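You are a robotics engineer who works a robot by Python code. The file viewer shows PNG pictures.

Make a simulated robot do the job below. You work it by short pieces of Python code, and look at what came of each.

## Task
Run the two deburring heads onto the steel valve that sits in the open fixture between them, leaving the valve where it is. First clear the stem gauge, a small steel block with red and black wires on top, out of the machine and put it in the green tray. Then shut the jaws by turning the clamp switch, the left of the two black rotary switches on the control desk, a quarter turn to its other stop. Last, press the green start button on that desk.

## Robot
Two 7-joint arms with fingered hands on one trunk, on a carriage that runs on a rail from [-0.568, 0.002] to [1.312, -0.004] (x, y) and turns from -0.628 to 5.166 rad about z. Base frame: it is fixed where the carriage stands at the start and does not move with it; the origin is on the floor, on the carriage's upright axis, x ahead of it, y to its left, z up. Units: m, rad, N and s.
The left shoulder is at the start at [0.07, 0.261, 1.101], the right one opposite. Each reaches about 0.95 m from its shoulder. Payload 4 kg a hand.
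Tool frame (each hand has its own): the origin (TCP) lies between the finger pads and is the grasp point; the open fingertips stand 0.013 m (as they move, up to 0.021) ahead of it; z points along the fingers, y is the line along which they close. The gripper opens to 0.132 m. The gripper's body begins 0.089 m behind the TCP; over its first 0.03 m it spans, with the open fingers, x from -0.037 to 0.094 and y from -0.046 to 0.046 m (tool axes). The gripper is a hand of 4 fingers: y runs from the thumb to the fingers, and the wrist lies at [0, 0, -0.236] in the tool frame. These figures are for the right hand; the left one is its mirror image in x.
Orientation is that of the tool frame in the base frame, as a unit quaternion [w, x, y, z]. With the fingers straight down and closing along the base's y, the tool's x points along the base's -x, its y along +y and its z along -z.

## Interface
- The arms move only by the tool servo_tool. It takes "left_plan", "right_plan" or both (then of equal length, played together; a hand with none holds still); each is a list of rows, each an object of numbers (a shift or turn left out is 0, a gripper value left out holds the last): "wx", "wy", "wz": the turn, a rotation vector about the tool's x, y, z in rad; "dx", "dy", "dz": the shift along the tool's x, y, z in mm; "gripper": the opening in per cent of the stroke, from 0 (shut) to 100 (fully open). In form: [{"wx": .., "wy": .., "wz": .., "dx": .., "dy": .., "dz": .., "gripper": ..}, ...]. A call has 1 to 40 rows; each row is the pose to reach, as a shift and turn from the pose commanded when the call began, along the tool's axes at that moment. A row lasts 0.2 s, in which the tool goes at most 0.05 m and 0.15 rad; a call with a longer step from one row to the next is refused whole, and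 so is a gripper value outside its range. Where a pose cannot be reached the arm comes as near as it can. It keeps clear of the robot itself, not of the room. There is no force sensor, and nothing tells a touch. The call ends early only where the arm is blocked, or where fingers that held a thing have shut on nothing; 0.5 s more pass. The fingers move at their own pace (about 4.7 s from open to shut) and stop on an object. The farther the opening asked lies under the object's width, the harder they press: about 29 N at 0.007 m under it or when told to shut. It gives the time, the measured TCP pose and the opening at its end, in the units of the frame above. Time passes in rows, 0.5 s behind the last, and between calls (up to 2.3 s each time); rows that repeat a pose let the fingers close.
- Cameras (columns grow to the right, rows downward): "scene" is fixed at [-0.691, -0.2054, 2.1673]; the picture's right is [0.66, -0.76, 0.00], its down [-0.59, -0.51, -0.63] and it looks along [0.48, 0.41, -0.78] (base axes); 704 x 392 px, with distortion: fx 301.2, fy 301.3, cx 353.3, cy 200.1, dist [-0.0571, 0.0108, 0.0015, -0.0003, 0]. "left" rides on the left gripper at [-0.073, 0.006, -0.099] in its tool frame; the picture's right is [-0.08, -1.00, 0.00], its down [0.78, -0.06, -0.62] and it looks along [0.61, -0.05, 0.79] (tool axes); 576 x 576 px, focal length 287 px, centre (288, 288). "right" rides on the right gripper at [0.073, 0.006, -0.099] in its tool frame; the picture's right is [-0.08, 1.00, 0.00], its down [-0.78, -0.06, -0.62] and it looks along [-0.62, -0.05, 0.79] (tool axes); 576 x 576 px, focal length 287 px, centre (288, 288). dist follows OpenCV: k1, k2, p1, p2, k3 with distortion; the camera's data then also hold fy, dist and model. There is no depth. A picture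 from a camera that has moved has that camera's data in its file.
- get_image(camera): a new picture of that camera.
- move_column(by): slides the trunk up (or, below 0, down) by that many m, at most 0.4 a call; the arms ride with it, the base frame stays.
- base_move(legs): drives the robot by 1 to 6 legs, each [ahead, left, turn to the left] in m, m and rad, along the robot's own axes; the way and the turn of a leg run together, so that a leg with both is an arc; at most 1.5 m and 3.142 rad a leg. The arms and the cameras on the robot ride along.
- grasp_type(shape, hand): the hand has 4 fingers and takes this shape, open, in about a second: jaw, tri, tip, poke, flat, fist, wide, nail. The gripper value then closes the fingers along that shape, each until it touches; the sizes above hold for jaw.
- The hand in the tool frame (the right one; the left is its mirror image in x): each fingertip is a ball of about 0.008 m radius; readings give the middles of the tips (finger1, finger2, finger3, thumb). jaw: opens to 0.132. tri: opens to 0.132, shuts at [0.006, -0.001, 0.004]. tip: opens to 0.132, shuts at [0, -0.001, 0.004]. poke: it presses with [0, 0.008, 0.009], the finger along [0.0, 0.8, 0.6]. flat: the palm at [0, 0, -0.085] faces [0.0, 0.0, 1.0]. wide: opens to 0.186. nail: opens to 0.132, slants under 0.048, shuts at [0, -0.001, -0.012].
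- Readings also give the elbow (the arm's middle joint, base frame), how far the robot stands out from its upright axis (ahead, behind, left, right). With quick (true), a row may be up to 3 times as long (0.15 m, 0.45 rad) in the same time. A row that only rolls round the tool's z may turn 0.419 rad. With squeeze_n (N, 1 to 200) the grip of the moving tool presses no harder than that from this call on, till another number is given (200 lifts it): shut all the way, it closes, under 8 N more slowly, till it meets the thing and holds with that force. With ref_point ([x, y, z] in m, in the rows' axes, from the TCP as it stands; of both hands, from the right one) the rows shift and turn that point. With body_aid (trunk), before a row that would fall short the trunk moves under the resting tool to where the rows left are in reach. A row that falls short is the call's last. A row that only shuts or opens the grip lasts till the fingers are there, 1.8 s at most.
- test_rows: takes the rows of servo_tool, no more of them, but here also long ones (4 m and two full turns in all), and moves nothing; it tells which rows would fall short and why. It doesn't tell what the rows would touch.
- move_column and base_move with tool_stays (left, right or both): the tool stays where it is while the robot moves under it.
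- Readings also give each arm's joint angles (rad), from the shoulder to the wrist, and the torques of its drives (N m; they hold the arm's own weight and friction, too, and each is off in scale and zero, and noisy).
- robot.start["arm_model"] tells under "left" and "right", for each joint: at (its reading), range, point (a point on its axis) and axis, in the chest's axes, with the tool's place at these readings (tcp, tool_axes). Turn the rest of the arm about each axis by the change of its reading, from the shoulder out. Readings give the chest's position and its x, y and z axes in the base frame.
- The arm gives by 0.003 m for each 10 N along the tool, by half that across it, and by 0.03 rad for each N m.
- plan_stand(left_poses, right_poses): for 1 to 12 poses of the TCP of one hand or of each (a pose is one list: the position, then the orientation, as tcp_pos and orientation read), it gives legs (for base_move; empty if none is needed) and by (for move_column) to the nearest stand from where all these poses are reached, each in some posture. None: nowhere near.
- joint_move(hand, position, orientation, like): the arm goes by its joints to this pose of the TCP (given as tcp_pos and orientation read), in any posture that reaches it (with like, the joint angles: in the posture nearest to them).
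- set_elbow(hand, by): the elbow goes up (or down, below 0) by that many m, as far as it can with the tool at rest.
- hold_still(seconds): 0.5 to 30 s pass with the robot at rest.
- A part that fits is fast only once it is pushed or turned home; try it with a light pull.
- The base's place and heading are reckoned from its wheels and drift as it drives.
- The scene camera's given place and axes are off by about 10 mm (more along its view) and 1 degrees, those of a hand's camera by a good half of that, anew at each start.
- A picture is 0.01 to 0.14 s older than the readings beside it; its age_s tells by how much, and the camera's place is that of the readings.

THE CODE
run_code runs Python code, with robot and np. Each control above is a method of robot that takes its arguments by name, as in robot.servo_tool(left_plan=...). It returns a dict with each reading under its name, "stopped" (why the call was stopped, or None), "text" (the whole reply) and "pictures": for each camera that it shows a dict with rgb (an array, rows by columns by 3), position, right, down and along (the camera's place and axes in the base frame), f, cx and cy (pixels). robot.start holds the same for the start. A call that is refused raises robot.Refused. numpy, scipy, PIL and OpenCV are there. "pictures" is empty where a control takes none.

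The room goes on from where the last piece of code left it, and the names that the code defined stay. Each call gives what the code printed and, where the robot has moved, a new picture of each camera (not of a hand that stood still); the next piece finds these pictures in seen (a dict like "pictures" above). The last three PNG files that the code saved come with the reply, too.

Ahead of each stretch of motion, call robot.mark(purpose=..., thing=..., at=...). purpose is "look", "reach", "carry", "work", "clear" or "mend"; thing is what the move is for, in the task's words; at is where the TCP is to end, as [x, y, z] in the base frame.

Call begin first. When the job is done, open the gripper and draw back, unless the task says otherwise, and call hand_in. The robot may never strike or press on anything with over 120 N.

Request:
begin()

```text
The code runs in /workdir/runs/start0.
time: 0.0
left_tcp_pos: [0.2659, 0.3128, 1.2809]
left_orientation: [0.0, 0.0, 1.0, 0.001]
left_width: 0.1318
left_shape: jaw
left_fingertips: [[-0.0232, 0.0742, 0.005], [0.0001, 0.0739, 0.0053], [0.0231, 0.074, 0.0053], [-0.0001, -0.0765, 0.0033]]
left_joint angles: [0.215, 2.353, 0.518, 1.803, -0.56, 1.934, -1.002]
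left_joint torques: [5.49, 6.73, 4.23, -5.6, 1.07, 0.01, -0.07]
left_elbow: [0.0381, 0.5147, 1.3712]
right_tcp_pos: [0.5547, 0.0703, 1.2531]
right_orientation: [0.001, 0.0, 1.0, 0.0]
right_width: 0.1319
right_shape: jaw
right_fingertips: [[0.023, 0.0742, 0.0048], [0.0001, 0.0754, 0.005], [-0.0228, 0.0745, 0.0052], [-0.0003, -0.0752, 0.0046]]
right_joint angles: [2.276, -0.225, -1.484, 0.717, 2.121, -2.011, -0.473]
right_joint torques: [21.91, 8.8, 6.08, -4.85, -0.82, 0.1, 0.15]
right_elbow: [0.3388, -0.1488, 1.3327]
trunk travel left (down, up): [-0.579, 0.361]
robot x, y, heading: [-0.002, 0.003, 0.002]
stands out: [1.522, 0.779, 0.599, 0.33]
chest position: [0.0001, 0.0007, 1.1]
chest axes: [[1.0, 0.0, 0.0], [0.0, 1.0, 0.0], [0.0, 0.0, 1.0]]
at 0 s; pictures: scene, right, left
```

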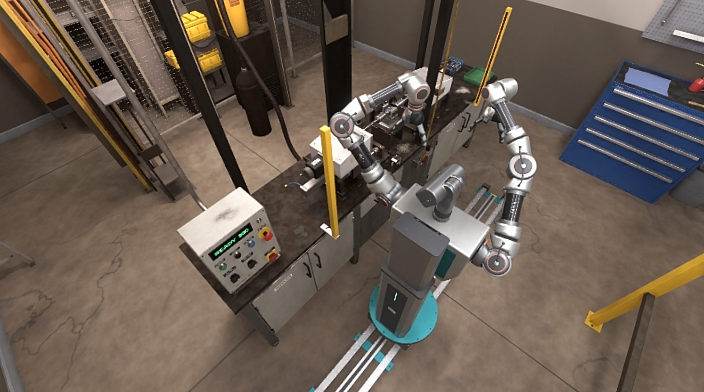

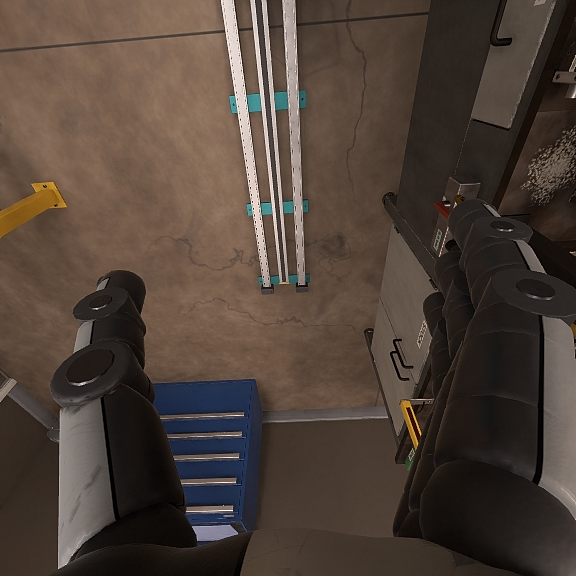

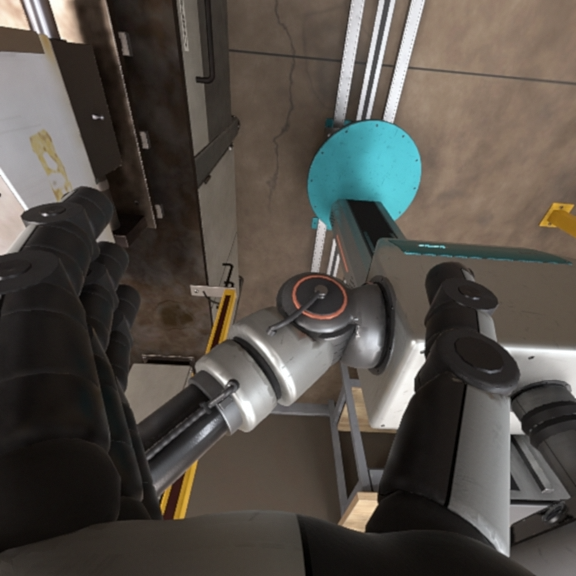

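```python
import numpy as np, cv2
from PIL import Image
s=robot.start
print(s.keys())
for k,v in s.items():
    if k not in('pictures','text'): print(k,v)
for c,p in s['pictures'].items():
    print(c,{k:(v if k!='rgb' else v.shape) for k,v in p.items()})
def crop(p,x0,y0,x1,y1,sc,name):
    im=Image.fromarray(p['rgb'][y0:y1,x0:x1]).resize((int((x1-x0)*sc),int((y1-y0)*sc)),Image.LANCZOS); im.save(name)
sp=s['pictures']['scene']
crop(sp,280,30,530,230,5,'a.png')
crop(sp,165,170,325,310,7,'b.png')
crop(sp,0,0,704,392,2,'c.png')
```

```text
dict_keys(['stopped', 'text', 'time', 'left_tcp_pos', 'left_orientation', 'left_width', 'left_shape', 'left_fingertips', 'left_joint angles', 'left_joint torques', 'left_elbow', 'right_tcp_pos', 'right_orientation', 'right_width', 'right_shape', 'right_fingertips', 'right_joint angles', 'right_joint torques', 'right_elbow', 'trunk travel left (down, up)', 'robot x, y, heading', 'stands out', 'chest position', 'chest axes', 'pictures', 'arm_model'])
stopped None
time 0.0
left_tcp_pos [0.2659, 0.3128, 1.2809]
left_orientation [0.0, 0.0, 1.0, 0.001]
left_width 0.1318
left_shape jaw
left_fingertips [[-0.0232, 0.0742, 0.005], [0.0001, 0.0739, 0.0053], [0.0231, 0.074, 0.0053], [-0.0001, -0.0765, 0.0033]]
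left_joint angles [0.215, 2.353, 0.518, 1.803, -0.56, 1.934, -1.002]
left_joint torques [5.49, 6.73, 4.23, -5.6, 1.07, 0.01, -0.07]
left_elbow [0.0381, 0.5147, 1.3712]
right_tcp_pos [0.5547, 0.0703, 1.2531]
right_orientation [0.001, 0.0, 1.0, 0.0]
right_width 0.1319
right_shape jaw
right_fingertips [[0.023, 0.0742, 0.0048], [0.0001, 0.0754, 0.005], [-0.0228, 0.0745, 0.0052], [-0.0003, -0.0752, 0.0046]]
right_joint angles [2.276, -0.225, -1.484, 0.717, 2.121, -2.011, -0.473]
right_joint torques [21.91, 8.8, 6.08, -4.85, -0.82, 0.1, 0.15]
right_elbow [0.3388, -0.1488, 1.3327]
trunk travel left (down, up) [-0.579, 0.361]
robot x, y, heading [-0.002, 0.003, 0.002]
stands out [1.522, 0.779, 0.599, 0.33]
chest position [0.0001, 0.0007, 1.1]
chest axes [[1.0, 0.0, 0.0], [0.0, 1.0, 0.0], [0.0, 0.0, 1.0]]
arm_model {'left': {'at': [0.2145, 2.35288, 0.51836, 1.8031, -0.56025, 1.93435, -1.00217], 'range': [[-1.15192, 2.96706], [-0.40143, 2.56563], [-2.56563, 2.56563], [0.03491, 2.51327], [-2.86234, 2.86234], [-2.00713, 2.00713], [-3.00197, 3.00197]], 'point': [[0.07, 0.1879, 0.0], [0.07, 0.261, 0.0], [0.0532, 0.3403, 0.077], [0.0384, 0.5144, 0.2731], [0.1226, 0.4803, 0.3355], [0.2647, 0.3127, 0.4154], [0.2647, 0.3127, 0.3604]], 'axis': [[0.0, -1.0, 0.0], [0.9771, 0.0, 0.2129], [0.15, -0.7094, -0.6886], [0.6153, 0.6122, -0.4966], [-0.7876, 0.5032, -0.3556], [0.5384, 0.8427, 0.0001], [-0.0001, 0.0, 1.0]], 'slides': [False, False, False, False, False, False, False], 'tcp': [0.2647, 0.3127, 0.1791], 'tool_axes': [[-1.0, -0.0002, -0.0001], [-0.0002, 1.0, 0.0], [0.0001, 0.0, -1.0]]}, 'right': {'at': [2.27556, -0.22462, -1.48301, 0.71663, 2.12058, -2.00992, -0.47229], 'range': [[-1.15192, 2.96706], [-0.40143, 2.56563], [-2.56563, 2.56563], [0.03491, 2.51327], [-2.86234, 2.86234], [-2.00713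, 2.00713], [-3.00197, 3.00197]], 'point': [[0.07, -0.1879, 0.0], [0.07, -0.261, 0.0], [0.153, -0.2361, 0.0706], [0.3396, -0.1476, 0.2329], [0.4038, -0.0808, 0.2927], [0.5539, 0.0709, 0.3884], [0.5539, 0.0709, 0.3334]], 'axis': [[0.0, -1.0, 0.0], [0.6478, 0.0, -0.7618], [0.7426, 0.2228, 0.6316], [-0.6305, -0.0855, 0.7715], [0.4115, 0.8059, 0.4256], [0.8906, -0.4549, 0.0002], [0.0004, 0.0003, -1.0]], 'slides': [False, False, False, False, False, False, False], 'tcp': [0.554, 0.0709, 0.152], 'tool_axes': [[-1.0, 0.0, -0.0004], [0.0, 1.0, 0.0003], [0.0004, 0.0003, -1.0]]}}
scene {'position': array([-0.691 , -0.2054,  2.1673]), 'right': array([ 0.6554, -0.7553,  0.    ]), 'down': array([-0.5858, -0.5083, -0.6313]), 'along': array([ 0.4768,  0.4137, -0.7755]), 'f': 301.2, 'cx': 353.3, 'cy': 200.1, 'fy': 301.3, 'dist': array([-0.0571,  0.0108,  0.0015, -0.0003,  0.    ]), 'model': 'radial', 'age_s': 0.12, 'rgb': (392, 704, 3)}
right {'position': array([0.4807, 0.0766, 1.3511]), 'right': array([ 0.0769,  0.997 , -0.002 ]), 'down': array([ 0.7842, -0.0592,  0.6176]), 'along': array([ 0.6157, -0.049 , -0.7865]), 'f': 287.2, 'cx': 288.0, 'cy': 288.0, 'age_s': 0.116, 'rgb': (576, 576, 3)}
left {'position': array([0.3387, 0.3187, 1.3796]), 'right': array([ 7.73e-02, -9.97e-01, -4.00e-04]), 'down': array([-0.7854, -0.0611,  0.616 ]), 'along': array([-0.6141, -0.0474, -0.7878]), 'f': 287.2, 'cx': 288.0, 'cy': 288.0, 'age_s': 0.104, 'rgb': (576, 576, 3)}
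at 0 s; pictures: a.png, b.png, c.png
```

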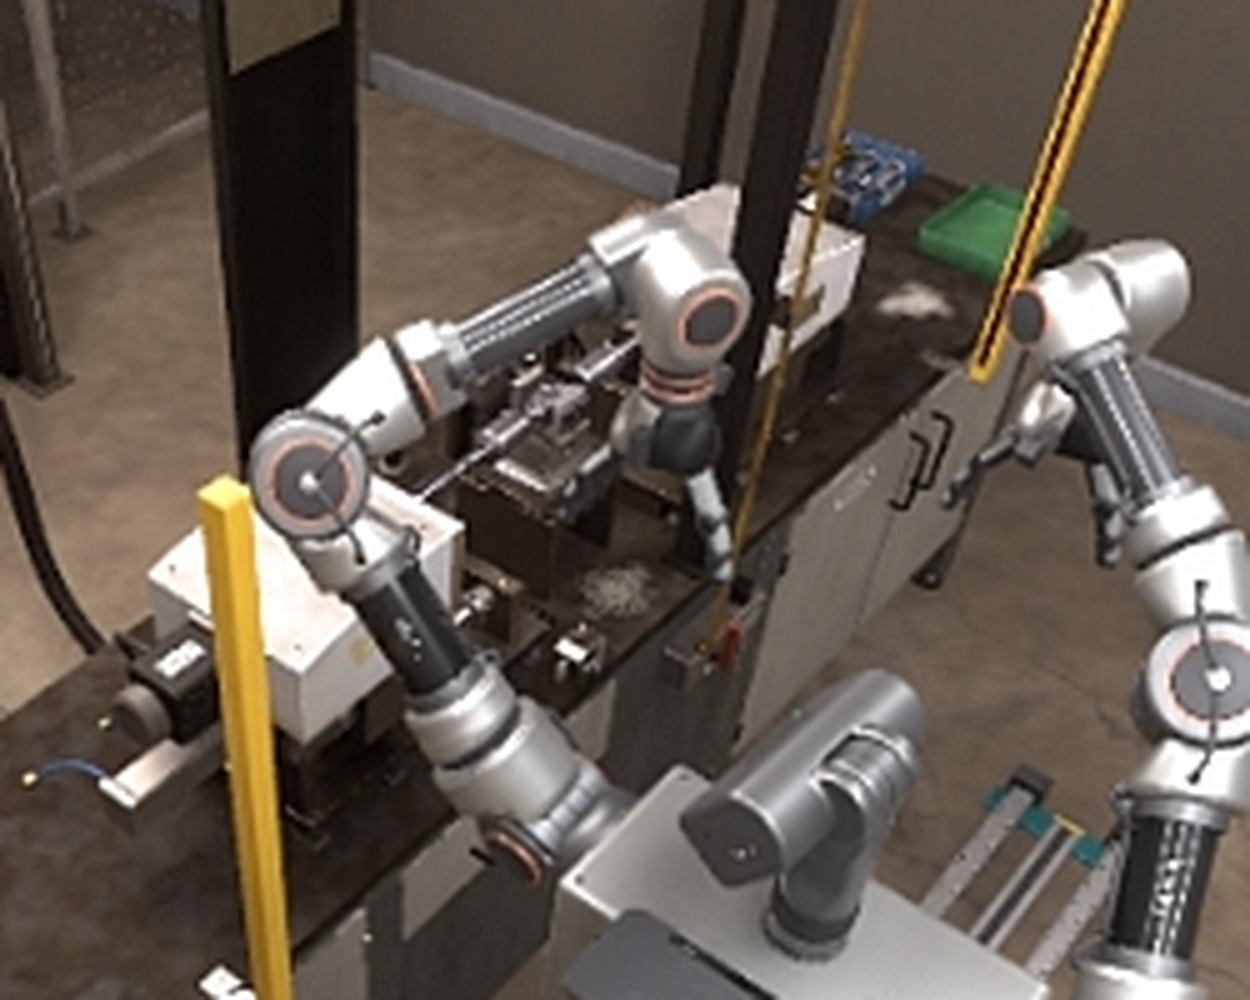

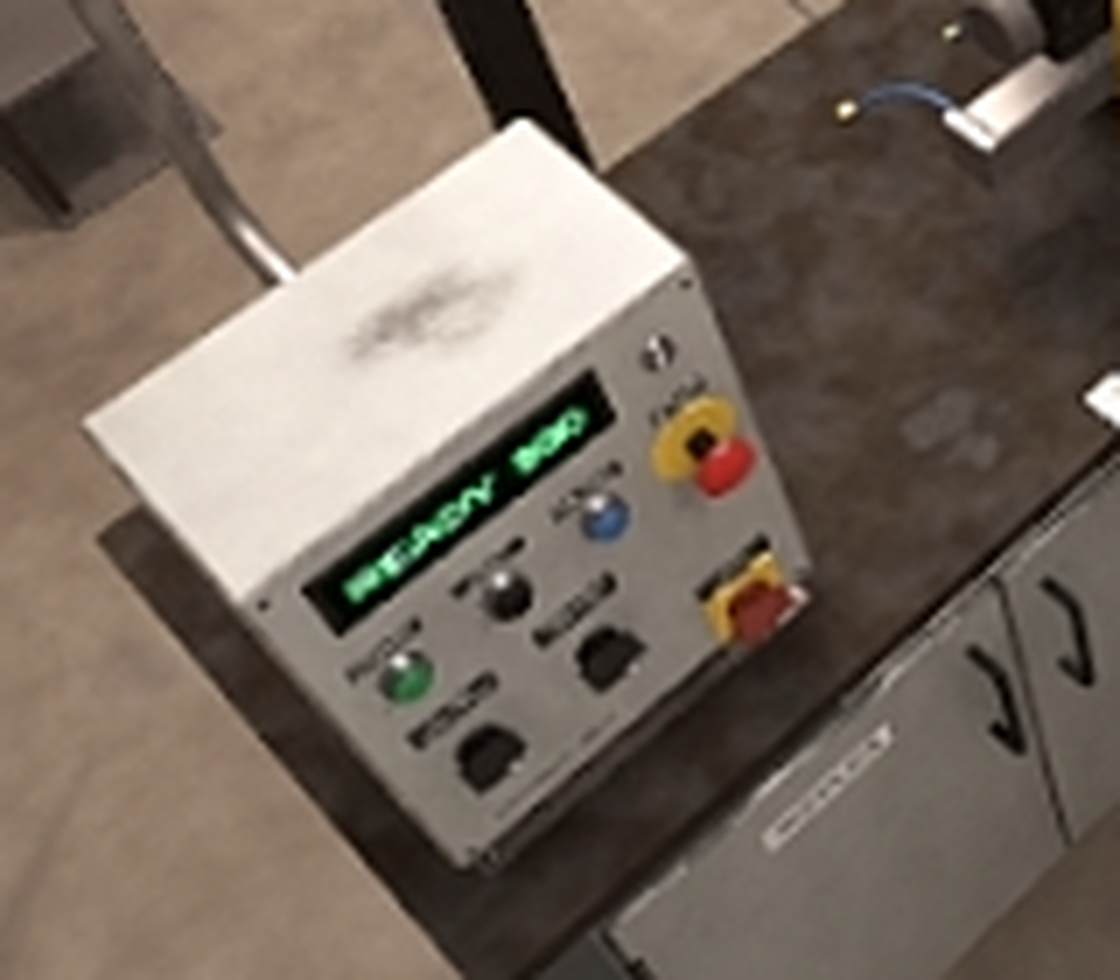

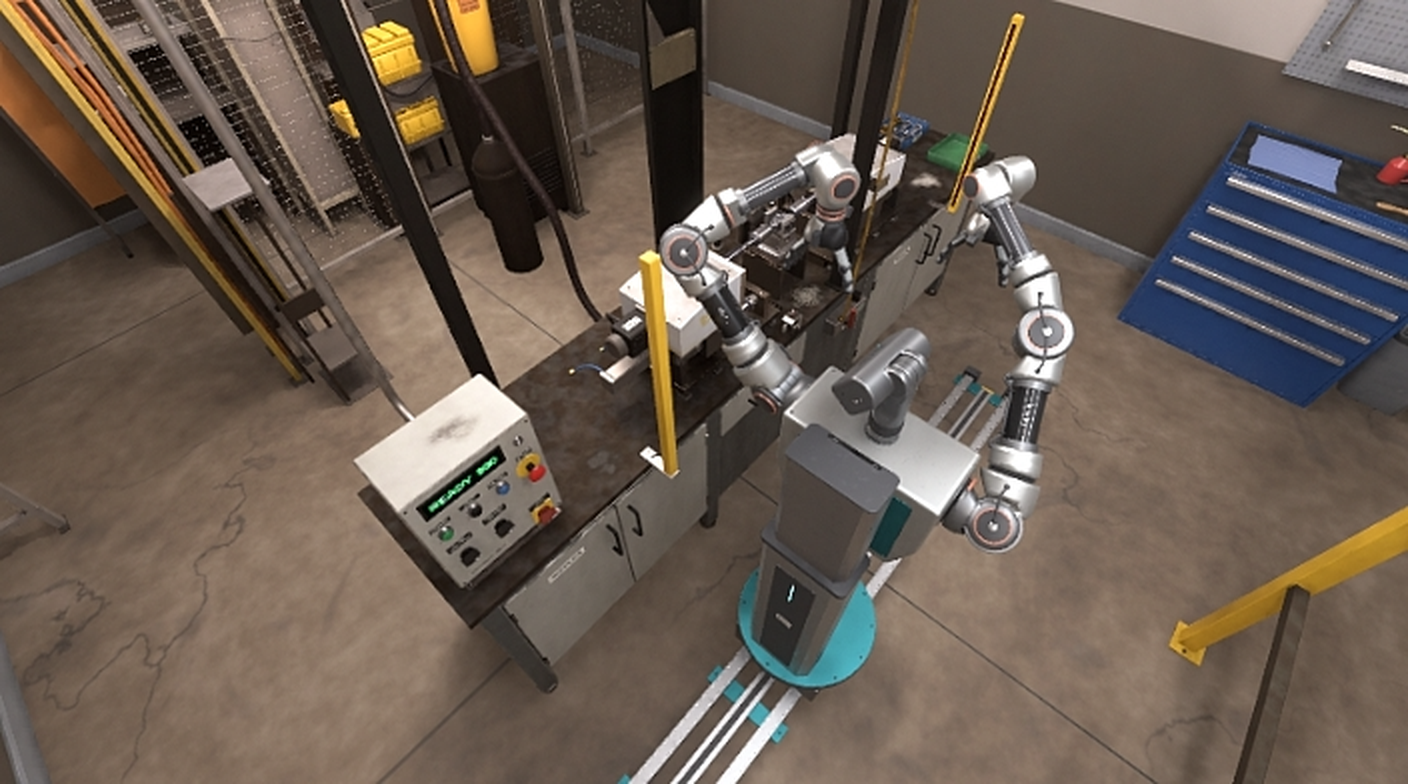

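```python
from scipy.spatial.transform import Rotation as R
from PIL import ImageDraw
np.set_printoptions(precision=4,suppress=True)
def ray(p,u,v):
    if 'dist' in p:
        K=np.array([[p['f'],0,p['cx']],[0,p['fy'],p['cy']],[0,0,1]])
        x,y=cv2.undistortPoints(np.array([[[u,v]]],float),K,np.array(p['dist'],float))[0,0]
    else:
        x,y=(u-p['cx'])/p['f'],(v-p['cy'])/p['f']
    d=x*p['right']+y*p['down']+p['along']
    return np.array(p['position'],float),d/np.linalg.norm(d)
def hit(p,u,v,val,ax=2):
    o,d=ray(p,u,v); return o+d*(val-o[ax])/d[ax]
def proj(p,X):
    X=np.atleast_2d(X)-p['position']
    c=np.stack([X@p['right'],X@p['down'],X@p['along']],1)
    x,y=c[:,0]/c[:,2],c[:,1]/c[:,2]
    if 'dist' in p:
        k1,k2,p1,p2,k3=p['dist']; r2=x*x+y*y; g=1+k1*r2+k2*r2*r2+k3*r2**3
        x,y=x*g+2*p1*x*y+p2*(r2+2*x*x), y*g+p1*(r2+2*y*y)+2*p2*x*y
    return np.stack([x*p['f']+p['cx'],y*p.get('fy',p['f'])+p['cy']],1).squeeze()
def tri(*obs):
    A=np.zeros((3,3));b=np.zeros(3);L=[]
    for p,u,v in obs:
        o,d=ray(p,u,v);M=np.eye(3)-np.outer(d,d);A+=M;b+=M@o;L.append((o,M))
    X=np.linalg.solve(A,b)
    return X,[round(float(np.linalg.norm(M@(X-o))),4) for o,M in L]
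def crop(p,x0,y0,x1,y1,sc,name,grid=10,gain=1.0,pts=None):
    a=p['rgb'][y0:y1,x0:x1].astype(float)
    a=255*(a/255)**(1/gain)
    im=Image.fromarray(a.astype(np.uint8)).resize((int((x1-x0)*sc),int((y1-y0)*sc)),Image.BICUBIC)
    d=ImageDraw.Draw(im)
    if grid:
        for x in range((x0//grid+1)*grid,x1,grid):
            X=(x-x0+0.5)*sc; d.line([X,0,X,8],fill=(0,255,255)); d.text((X-8,9),str(x),fill=(0,255,255))
        for y in range((y0//grid+1)*grid,y1,grid):
            Y=(y-y0+0.5)*sc; d.line([0,Y,8,Y],fill=(0,255,255)); d.text((10,Y-5),str(y),fill=(0,255,255))
    if pts is not None:
        for q in np.atleast_2d(proj(p,np.array(pts))):
            X,Y=(q[0]-x0+.5)*sc,(q[1]-y0+.5)*sc; d.ellipse([X-3,Y-3,X+3,Y+3],outline=(255,0,255))
    im.save(name)
P0=s['pictures']; sp,lp,rp=P0['scene'],P0['left'],P0['right']
crop(lp,0,0,300,420,3,'a.png',20,1.5)
crop(rp,340,0,576,480,2.5,'b.png',20,1.5)
crop(sp,350,80,450,180,11,'c.png',10,1.5)
```

```text
at 0 s; pictures: a.png, b.png, c.png
```

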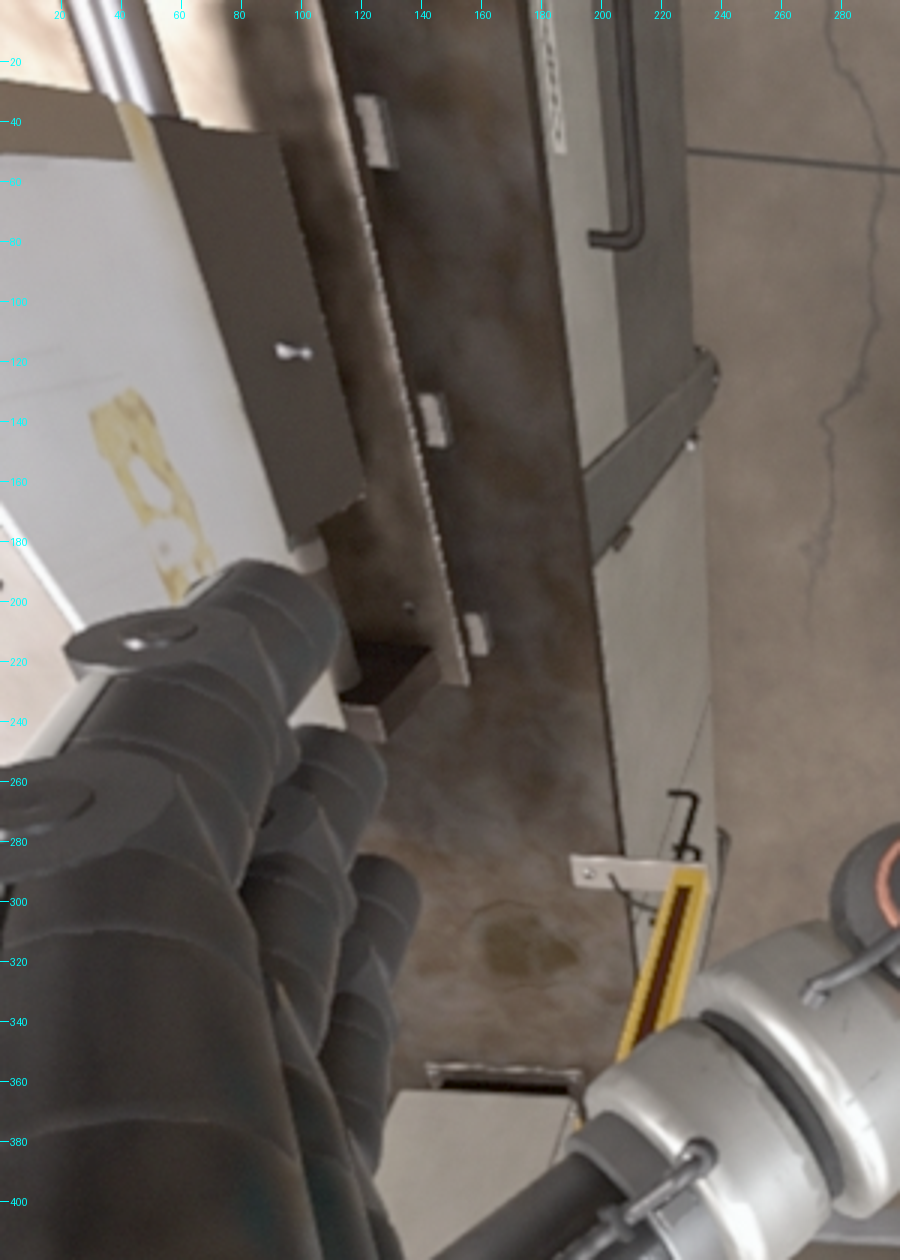

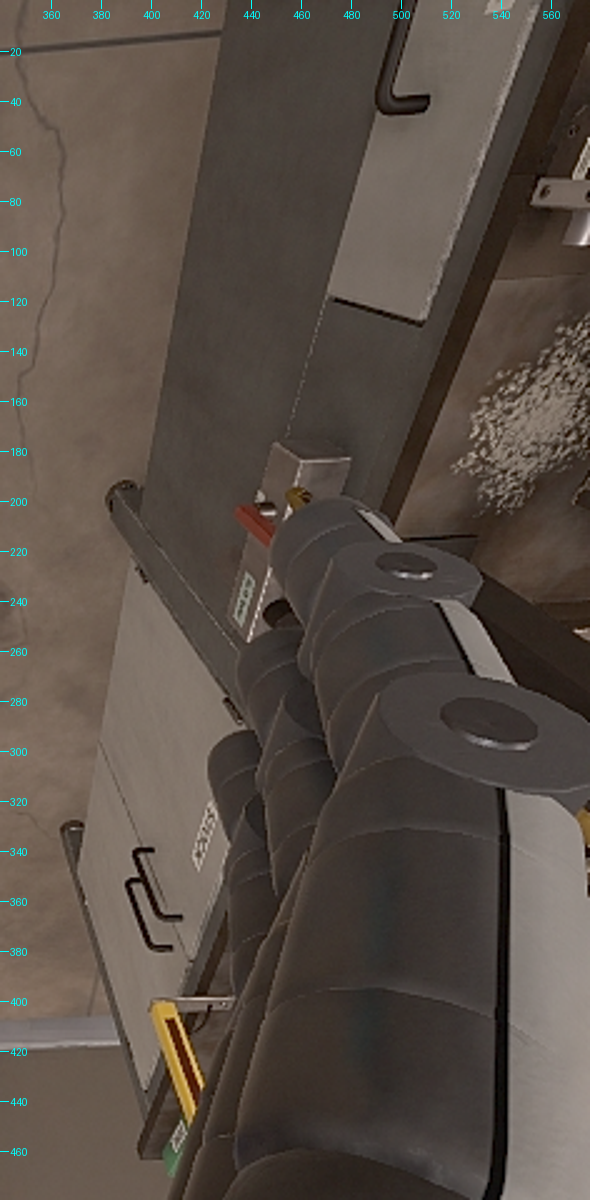

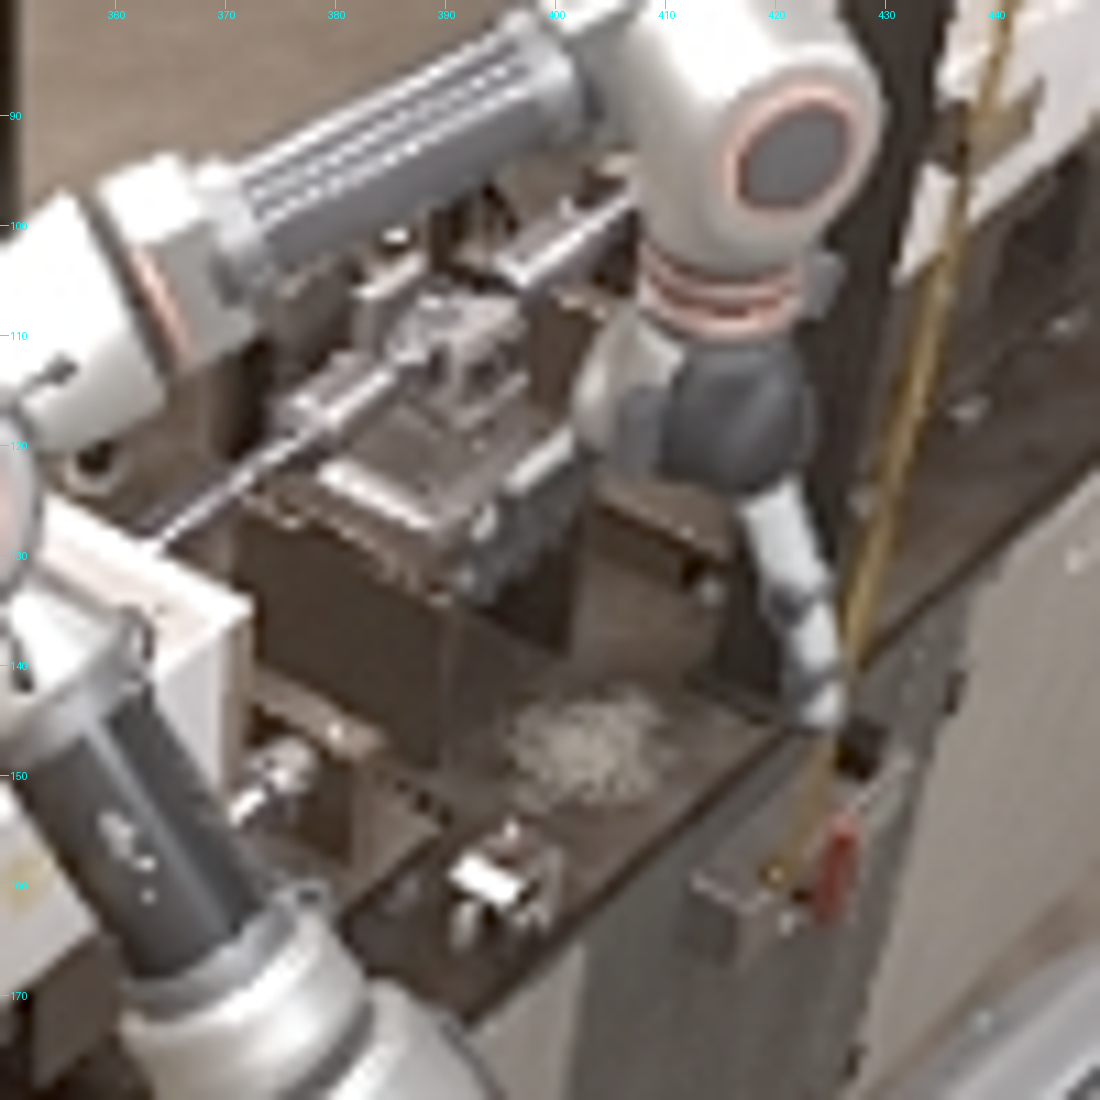

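```python
print('L bracket',tri((lp,196,291),(sp,323.5,227)))
print('R post base',tri((rp,402,401),(sp,476,105)))
print('chips',tri((rp,558,165),(sp,403,147.5)))
print('brass',tri((rp,459,198),(sp,420,159)))
print('thing',tri((rp,557,76),(sp,398.5,162.5)))
print('leg foot',tri((lp,235,122),(sp,354,260)))
print('handle',tri((rp,392,350),(sp,461,131)))
for z in (0.75,0.8):
  print(z)
  for n,(u,v) in dict(cornerFL=(237,313),cornerBL=(179,246),edge=(410,159),edge2=(450,121),trayA=(464,78),trayB=(477,67),trayC=(494,73),trayD=(481,86),post=(420,146),postb=(411,142),fixbase=(390,150),fixbase2=(401,139),deskFR=(281,256),deskFL=(233,295)).items():
    print(n,hit(sp,u,v,z))
crop(sp,370,80,420,130,22,'c.png',10,1.3)
crop(sp,430,40,520,120,12,'b.png',10,1.3)
```

```text
L bracket (array([-0.1139,  0.5073,  0.8323]), [0.0015, 0.0015])
R post base (array([1.8433, 0.5236, 0.5955]), [0.0215, 0.0215])
chips (array([0.6542, 0.5257, 0.8541]), [0.0141, 0.0141])
brass (array([0.7338, 0.4259, 0.7634]), [0.0106, 0.0106])
thing (array([0.5283, 0.4692, 0.8472]), [0.0136, 0.0136])
leg foot (array([0.1424, 0.5116, 0.0904]), [0.0009, 0.0009])
handle (array([1.4987, 0.456 , 0.5396]), [0.0082, 0.0082])
0.75
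cornerFL [-0.6945  0.5157  0.75  ]
cornerBL [-0.6915  1.0615  0.75  ]
edge [0.7096 0.4952 0.75  ]
edge2 [1.2797 0.5025 0.75  ]
trayA [1.9646 0.7335 0.75  ]
trayB [2.2501 0.7385 0.75  ]
trayC [2.2538 0.5625 0.75  ]
trayD [1.941  0.5511 0.75  ]
post [0.87   0.5174 0.75  ]
postb [0.864  0.5907 0.75  ]
fixbase [0.6935 0.6536 0.75  ]
fixbase2 [0.8438 0.6647 0.75  ]
deskFR [-0.3582  0.5899  0.75  ]
deskFL [-0.6549  0.6033  0.75  ]
0.8
cornerFL [-0.6943  0.4902  0.8   ]
cornerBL [-0.6915  1.0168  0.8   ]
edge [0.6601 0.4705 0.8   ]
edge2 [1.2102 0.4775 0.8   ]
trayA [1.8709 0.7004 0.8   ]
trayB [2.1464 0.7052 0.8   ]
trayC [2.1499 0.5354 0.8   ]
trayD [1.8481 0.5244 0.8   ]
post [0.815  0.4919 0.8   ]
postb [0.8092 0.5626 0.8   ]
fixbase [0.6446 0.6233 0.8   ]
fixbase2 [0.7896 0.634  0.8   ]
deskFR [-0.37    0.5619  0.8   ]
deskFL [-0.6562  0.5747  0.8   ]
at 0 s; pictures: c.png, b.png
```

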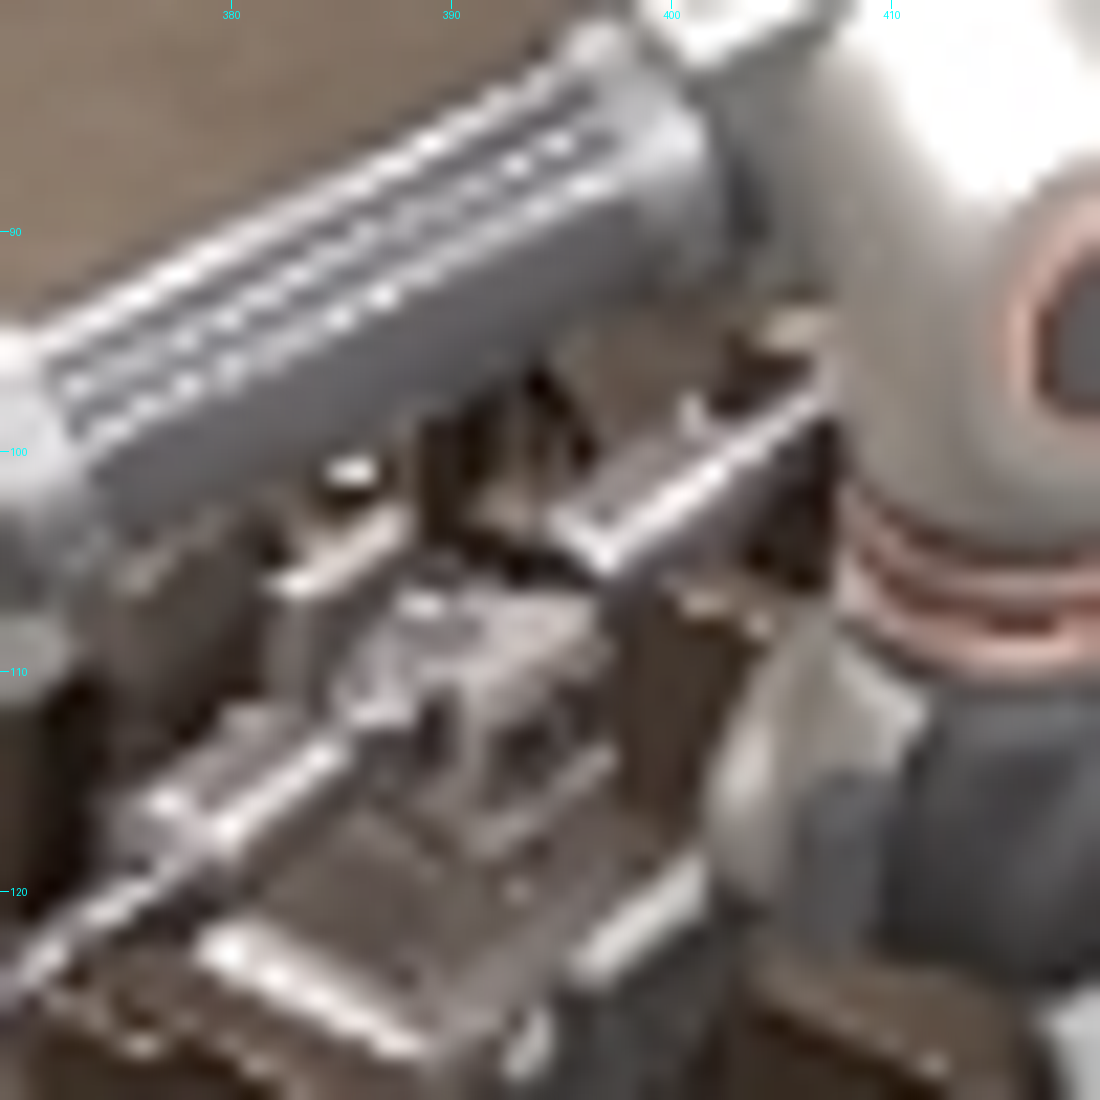

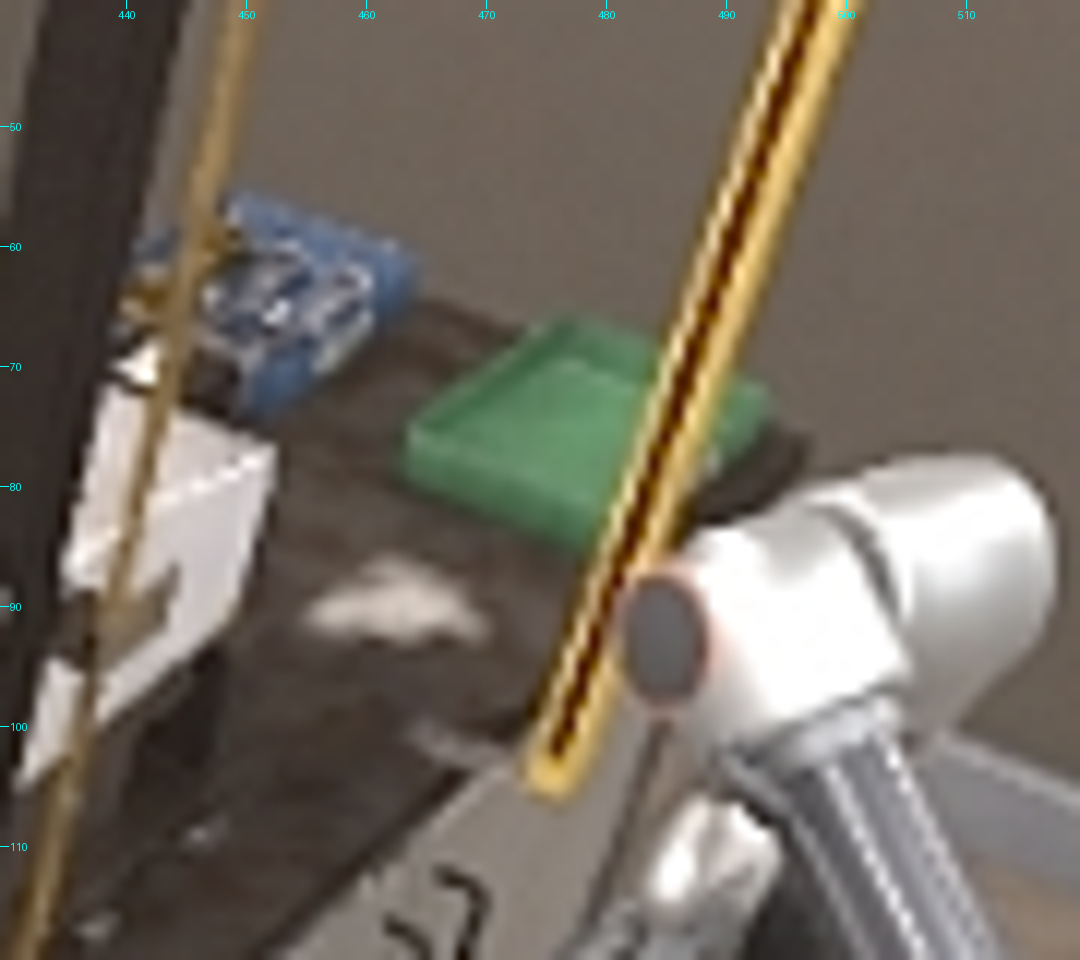

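```python
AM=s['arm_model']
def fk(hand,q,chest_p=None,chest_R=None):
    m=AM[hand]; Rm=np.eye(3); t=np.zeros(3); pts=[];axs=[]
    for i in range(7):
        p=np.array(m['point'][i]);a=np.array(m['axis'][i]);a=a/np.linalg.norm(a)
        pts.append(Rm@p+t);axs.append(Rm@a)
        Ri=R.from_rotvec(a*(q[i]-m['at'][i])).as_matrix()
        t=t+Rm@(p-Ri@p);Rm=Rm@Ri
    tcp=Rm@np.array(m['tcp'])+t; T=Rm@np.array(m['tool_axes']).T
    pts=np.array(pts);axs=np.array(axs)
    if chest_p is not None:
        return chest_R@tcp+chest_p,chest_R@T,pts@chest_R.T+chest_p,axs@chest_R.T
    return tcp,T,pts,axs
cp=np.array(s['chest position']);cR=np.eye(3)
allp=[]
for h in('left','right'):
    t,T,pts,axs=fk(h,s[h+'_joint angles'],cp,cR); print(t,pts)
    allp+=list(pts)+[t+T@np.array(f) for f in s[h+'_fingertips']]
crop(sp,310,50,560,290,5,'a.png',10,1.2,allp)
for n,p,u,v in [('ypost R',rp,49,194),('ypost L',lp,556,214),('ypost S',sp,594,321),('railend R1',rp,267,290),('railend R2',rp,302,289),('railend S',sp,484,187),('sl',rp,232,103),('sl',rp,304,99),('sl',rp,249,209),('sl',rp,308,207),('sl',rp,309,278),('slS',sp,478,190),('slS',sp,357,337),('slS',sp,392,368),('slL',lp,315,223),('slL',lp,328,124)]:
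    print(n,hit(p,u,v,0.01))
crop(sp,300,170,520,392,5,'b.png',10,1.2,[[x,y,0.03] for x in np.arange(-0.8,1.6,0.2) for y in(0,)])
print(robot.plan_stand(right_poses=[[1.98,0.6,0.9,0,0,1,0]]))
```

```text
[0.2648 0.3134 1.2792] [[0.0701 0.1886 1.1   ]
 [0.0701 0.2617 1.1   ]
 [0.0533 0.341  1.177 ]
 [0.0384 0.5151 1.3731]
 [0.1226 0.481  1.4355]
 [0.2647 0.3135 1.5155]
 [0.2647 0.3134 1.4605]]
[0.5539 0.0715 1.2519] [[ 0.0701 -0.1872  1.1   ]
 [ 0.0701 -0.2603  1.1   ]
 [ 0.1531 -0.2354  1.1706]
 [ 0.3396 -0.1468  1.333 ]
 [ 0.4037 -0.0799  1.3927]
 [ 0.5538  0.0719  1.4883]
 [ 0.5538  0.0718  1.4333]]
ypost R [ 0.8816 -1.091   0.01  ]
ypost L [-0.1525 -1.0728  0.01  ]
ypost S [ 0.9263 -1.0935  0.01  ]
railend R1 [ 1.5363 -0.1331  0.01  ]
railend R2 [1.5444 0.0756 0.01  ]
railend S [1.5898 0.0968 0.01  ]
sl [ 0.5889 -0.1559  0.01  ]
sl [0.5975 0.1277 0.01  ]
sl [ 1.0271 -0.1592  0.01  ]
sl [1.0389 0.1284 0.01  ]
sl [1.4665 0.1197 0.01  ]
slS [1.5149 0.124  0.01  ]
slS [-0.253   0.1412  0.01  ]
slS [-0.2513 -0.1535  0.01  ]
slL [-0.2951  0.1307  0.01  ]
slL [0.1526 0.1368 0.01  ]
{'stopped': None, 'text': 'legs: None\nby: None', 'legs': None, 'by': None, 'pictures': {}}
at 0 s; pictures: scene, a.png, b.png
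```

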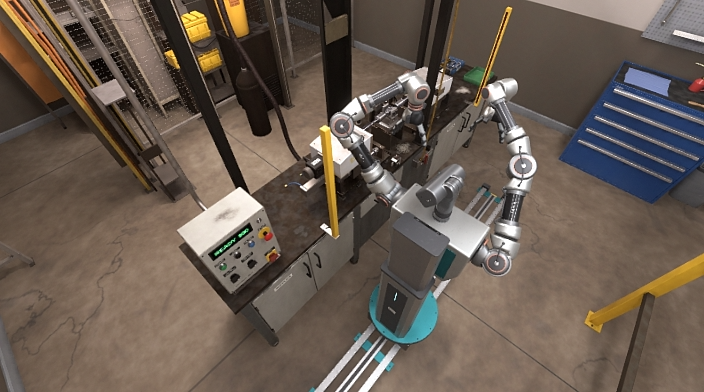

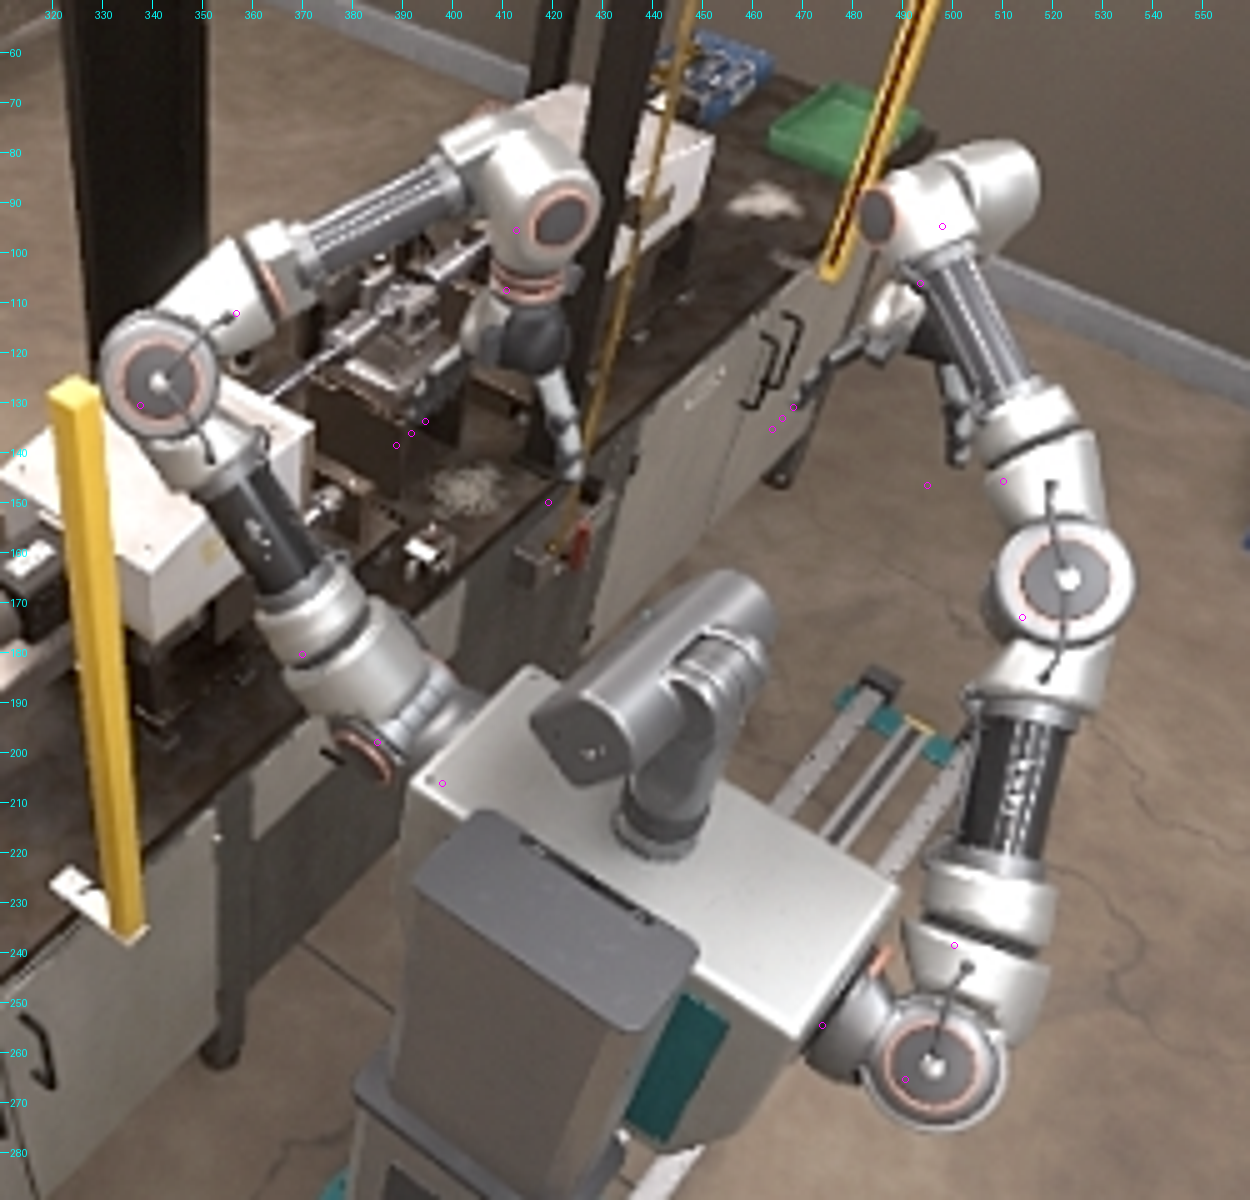

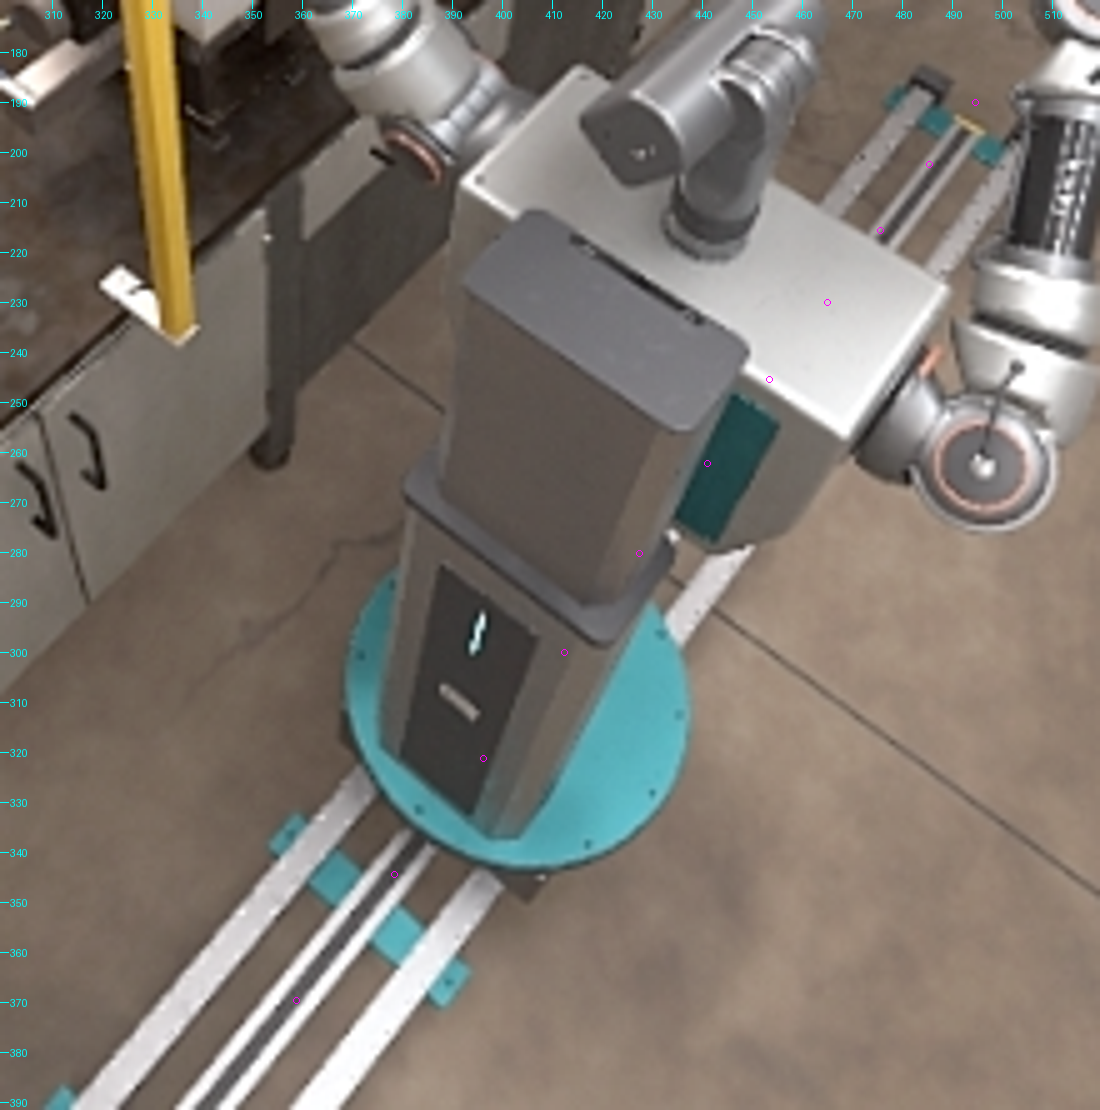

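```python
from scipy.optimize import least_squares
def Q(q): return R.from_quat([q[1],q[2],q[3],q[0]]).as_matrix()
def toq(M):
    x,y,z,w=R.from_matrix(M).as_quat(); return [float(w),float(x),float(y),float(z)]
def tips(st,h): return np.array(st[h+'_tcp_pos'])+np.array(st[h+'_fingertips'])@Q(st[h+'_orientation']).T
tl,tr=tips(s,'left'),tips(s,'right'); print(tl,tr)
cal=[(tl[3],(423.5,144)),(tl[2],(392.5,133)),(tr[3],(501,141)),(tr[0],(469.5,129.5)),((0.8816,-1.08,0.01),(594,321)),((1.4665,0.13,0.02),(478,190)),((-0.295,0.137,0.02),(357.5,336.5)),((-0.295,-0.137,0.02),(389.5,366))]
def adj(p,x):
    q=dict(p);M=R.from_rotvec(x[:3]).as_matrix()
    for k in('right','down','along'): q[k]=M@p[k]
    q['position']=p['position']+x[3:];return q
def res(x):
    q=adj(sp,x);return np.r_[np.concatenate([(proj(q,np.array(X))-uv)*(1 if i<4 else 0.6) for i,(X,uv) in enumerate(cal)]),x[3:]/0.012]
o=least_squares(res,np.zeros(6));SX=o.x;print(SX,o.fun)
sc=adj(sp,SX)
print('L bracket',tri((lp,196,291),(sc,323.5,227)))
print('L post base',tri((lp,229,290),(sc,334.5,236)))
print('R post base',tri((rp,402,401),(sc,476,105)))
print('chips',tri((rp,558,165),(sc,403,147.5)))
print('brass',tri((rp,459,198),(sc,420,159)))
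print('thing',tri((rp,557,76),(sc,398.5,162.5)))
for z in (0.82,0.86):
  print(z)
  for n,(u,v) in dict(cornerFL=(237,313),cornerBL=(179,246),edge=(410,159),edge2=(450,121),trayA=(464,78),trayB=(477,67),trayC=(494,73),trayD=(481,86),post=(420,146),postb=(411,142),fixbase=(390,150),fixbase2=(401,139),deskFR=(281,256),deskFL=(233,295),Lpost=(334.5,236),Rpost=(476,105)).items():
    print(n,hit(sc,u,v,z))
```

```text
[[0.2891 0.387  1.276 ]
 [0.2658 0.3867 1.2757]
 [0.2428 0.3868 1.2757]
 [0.266  0.2363 1.2774]] [[ 0.5317  0.1445  1.2483]
 [ 0.5546  0.1457  1.2481]
 [ 0.5775  0.1448  1.2479]
 [ 0.555  -0.0049  1.2485]]
[-0.0036  0.014   0.0073 -0.004   0.0016 -0.0068] [ 0.2943  0.3187  0.624  -0.3101 -0.6747  0.1112 -0.4605  0.3292  0.3009
  0.0025  0.8662 -1.4634 -0.5205  0.2033 -0.27    0.2248 -0.3361  0.1359
 -0.5687]
L bracket (array([-0.1371,  0.5158,  0.8036]), [0.0028, 0.0028])
L post base (array([-0.1354,  0.4348,  0.7943]), [0.0012, 0.0012])
R post base (array([1.6043, 0.4605, 0.7074]), [0.0038, 0.0038])
chips (array([0.6678, 0.5616, 0.7958]), [0.0025, 0.0025])
brass (array([0.7677, 0.4672, 0.6766]), [0.0031, 0.0031])
thing (array([0.5307, 0.4978, 0.7948]), [0.005, 0.005])
0.82
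cornerFL [-0.722   0.4722  0.82  ]
cornerBL [-0.723   0.9859  0.82  ]
edge [0.586  0.4534 0.82  ]
edge2 [1.1069 0.4603 0.82  ]
trayA [1.7223 0.6727 0.82  ]
trayB [1.9774 0.6767 0.82  ]
trayC [1.983  0.5156 0.82  ]
trayD [1.7034 0.5052 0.82  ]
post [0.733  0.4741 0.82  ]
postb [0.7268 0.5421 0.82  ]
fixbase [0.5697 0.6007 0.82  ]
fixbase2 [0.7075 0.6108 0.82  ]
deskFR [-0.4061  0.542   0.82  ]
deskFL [-0.6853  0.5547  0.82  ]
Lpost [-0.1459  0.4215  0.82  ]
Rpost [1.4214 0.4106 0.82  ]
0.86
cornerFL [-0.7212  0.452   0.86  ]
cornerBL [-0.7221  0.9504  0.86  ]
edge [0.5478 0.4338 0.86  ]
edge2 [1.0532 0.4405 0.86  ]
trayA [1.6501 0.6465 0.86  ]
trayB [1.8977 0.6504 0.86  ]
trayC [1.9031 0.4941 0.86  ]
trayD [1.6318 0.484  0.86  ]
post [0.6904 0.4539 0.86  ]
postb [0.6844 0.5198 0.86  ]
fixbase [0.5319 0.5767 0.86  ]
fixbase2 [0.6656 0.5865 0.86  ]
deskFR [-0.4147  0.5197  0.86  ]
deskFL [-0.6856  0.5321  0.86  ]
Lpost [-0.1622  0.4028  0.86  ]
Rpost [1.3582 0.3923 0.86  ]
at 0 s; pictures: none, as the robot has not moved
```

```python
def avg(cam,n=4):
    ps=[robot.get_image(camera=cam)['pictures'][cam] for i in range(n)]
    p=dict(ps[-1]);p['rgb']=np.mean([q['rgb'] for q in ps],0).round().astype(np.uint8)
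    return adj(p,SX) if cam=='scene' else p
a=avg('scene',4)
hsv=cv2.cvtColor(a['rgb'],cv2.COLOR_RGB2LAB).astype(float)
hsv[...,1]=128+(hsv[...,1]-132)*3;hsv[...,2]=128+(hsv[...,2]-135)*2
b=dict(a);b['rgb']=cv2.cvtColor(hsv.clip(0,255).astype(np.uint8),cv2.COLOR_LAB2RGB)
crop(b,340,60,460,180,9,'a.png',10,1.5)
crop(a,365,88,415,138,20,'b.png',10,1.1)
for uv in [(385,101),(385,105),(394,97),(397,104),(380,117),(391,110),(362,129)]:
    print(uv,[hit(sc,*uv,y,1) for y in(0.7,0.75,0.8)])
print(hit(sc,325,128,0.435,1),hit(sc,509,9,0.43,1))
```

```text
(385, 101) [array([0.6084, 0.7   , 1.1266]), array([0.6805, 0.75  , 1.0695]), array([0.7526, 0.8   , 1.0123])]
(385, 105) [array([0.6119, 0.7   , 1.097 ]), array([0.6843, 0.75  , 1.0381]), array([0.7566, 0.8   , 0.9793])]
(394, 97) [array([0.7019, 0.7   , 1.109 ]), array([0.7791, 0.75  , 1.0509]), array([0.8564, 0.8   , 0.9927])]
(397, 104) [array([0.746 , 0.7   , 1.0366]), array([0.8257, 0.75  , 0.9745]), array([0.9054, 0.8   , 0.9123])]
(380, 117) [array([0.5691, 0.7   , 1.0328]), array([0.6391, 0.75  , 0.9704]), array([0.709, 0.8  , 0.908])]
(391, 110) [array([0.6834, 0.7   , 1.0238]), array([0.7597, 0.75  , 0.9609]), array([0.8359, 0.8   , 0.898 ])]
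(362, 129) [array([0.3976, 0.7   , 1.0425]), array([0.458 , 0.75  , 0.9807]), array([0.5185, 0.8   , 0.9188])]
[-0.1259  0.435   1.4959] [1.4875 0.43   1.48  ]
at 0 s; pictures: a.png, b.png
```

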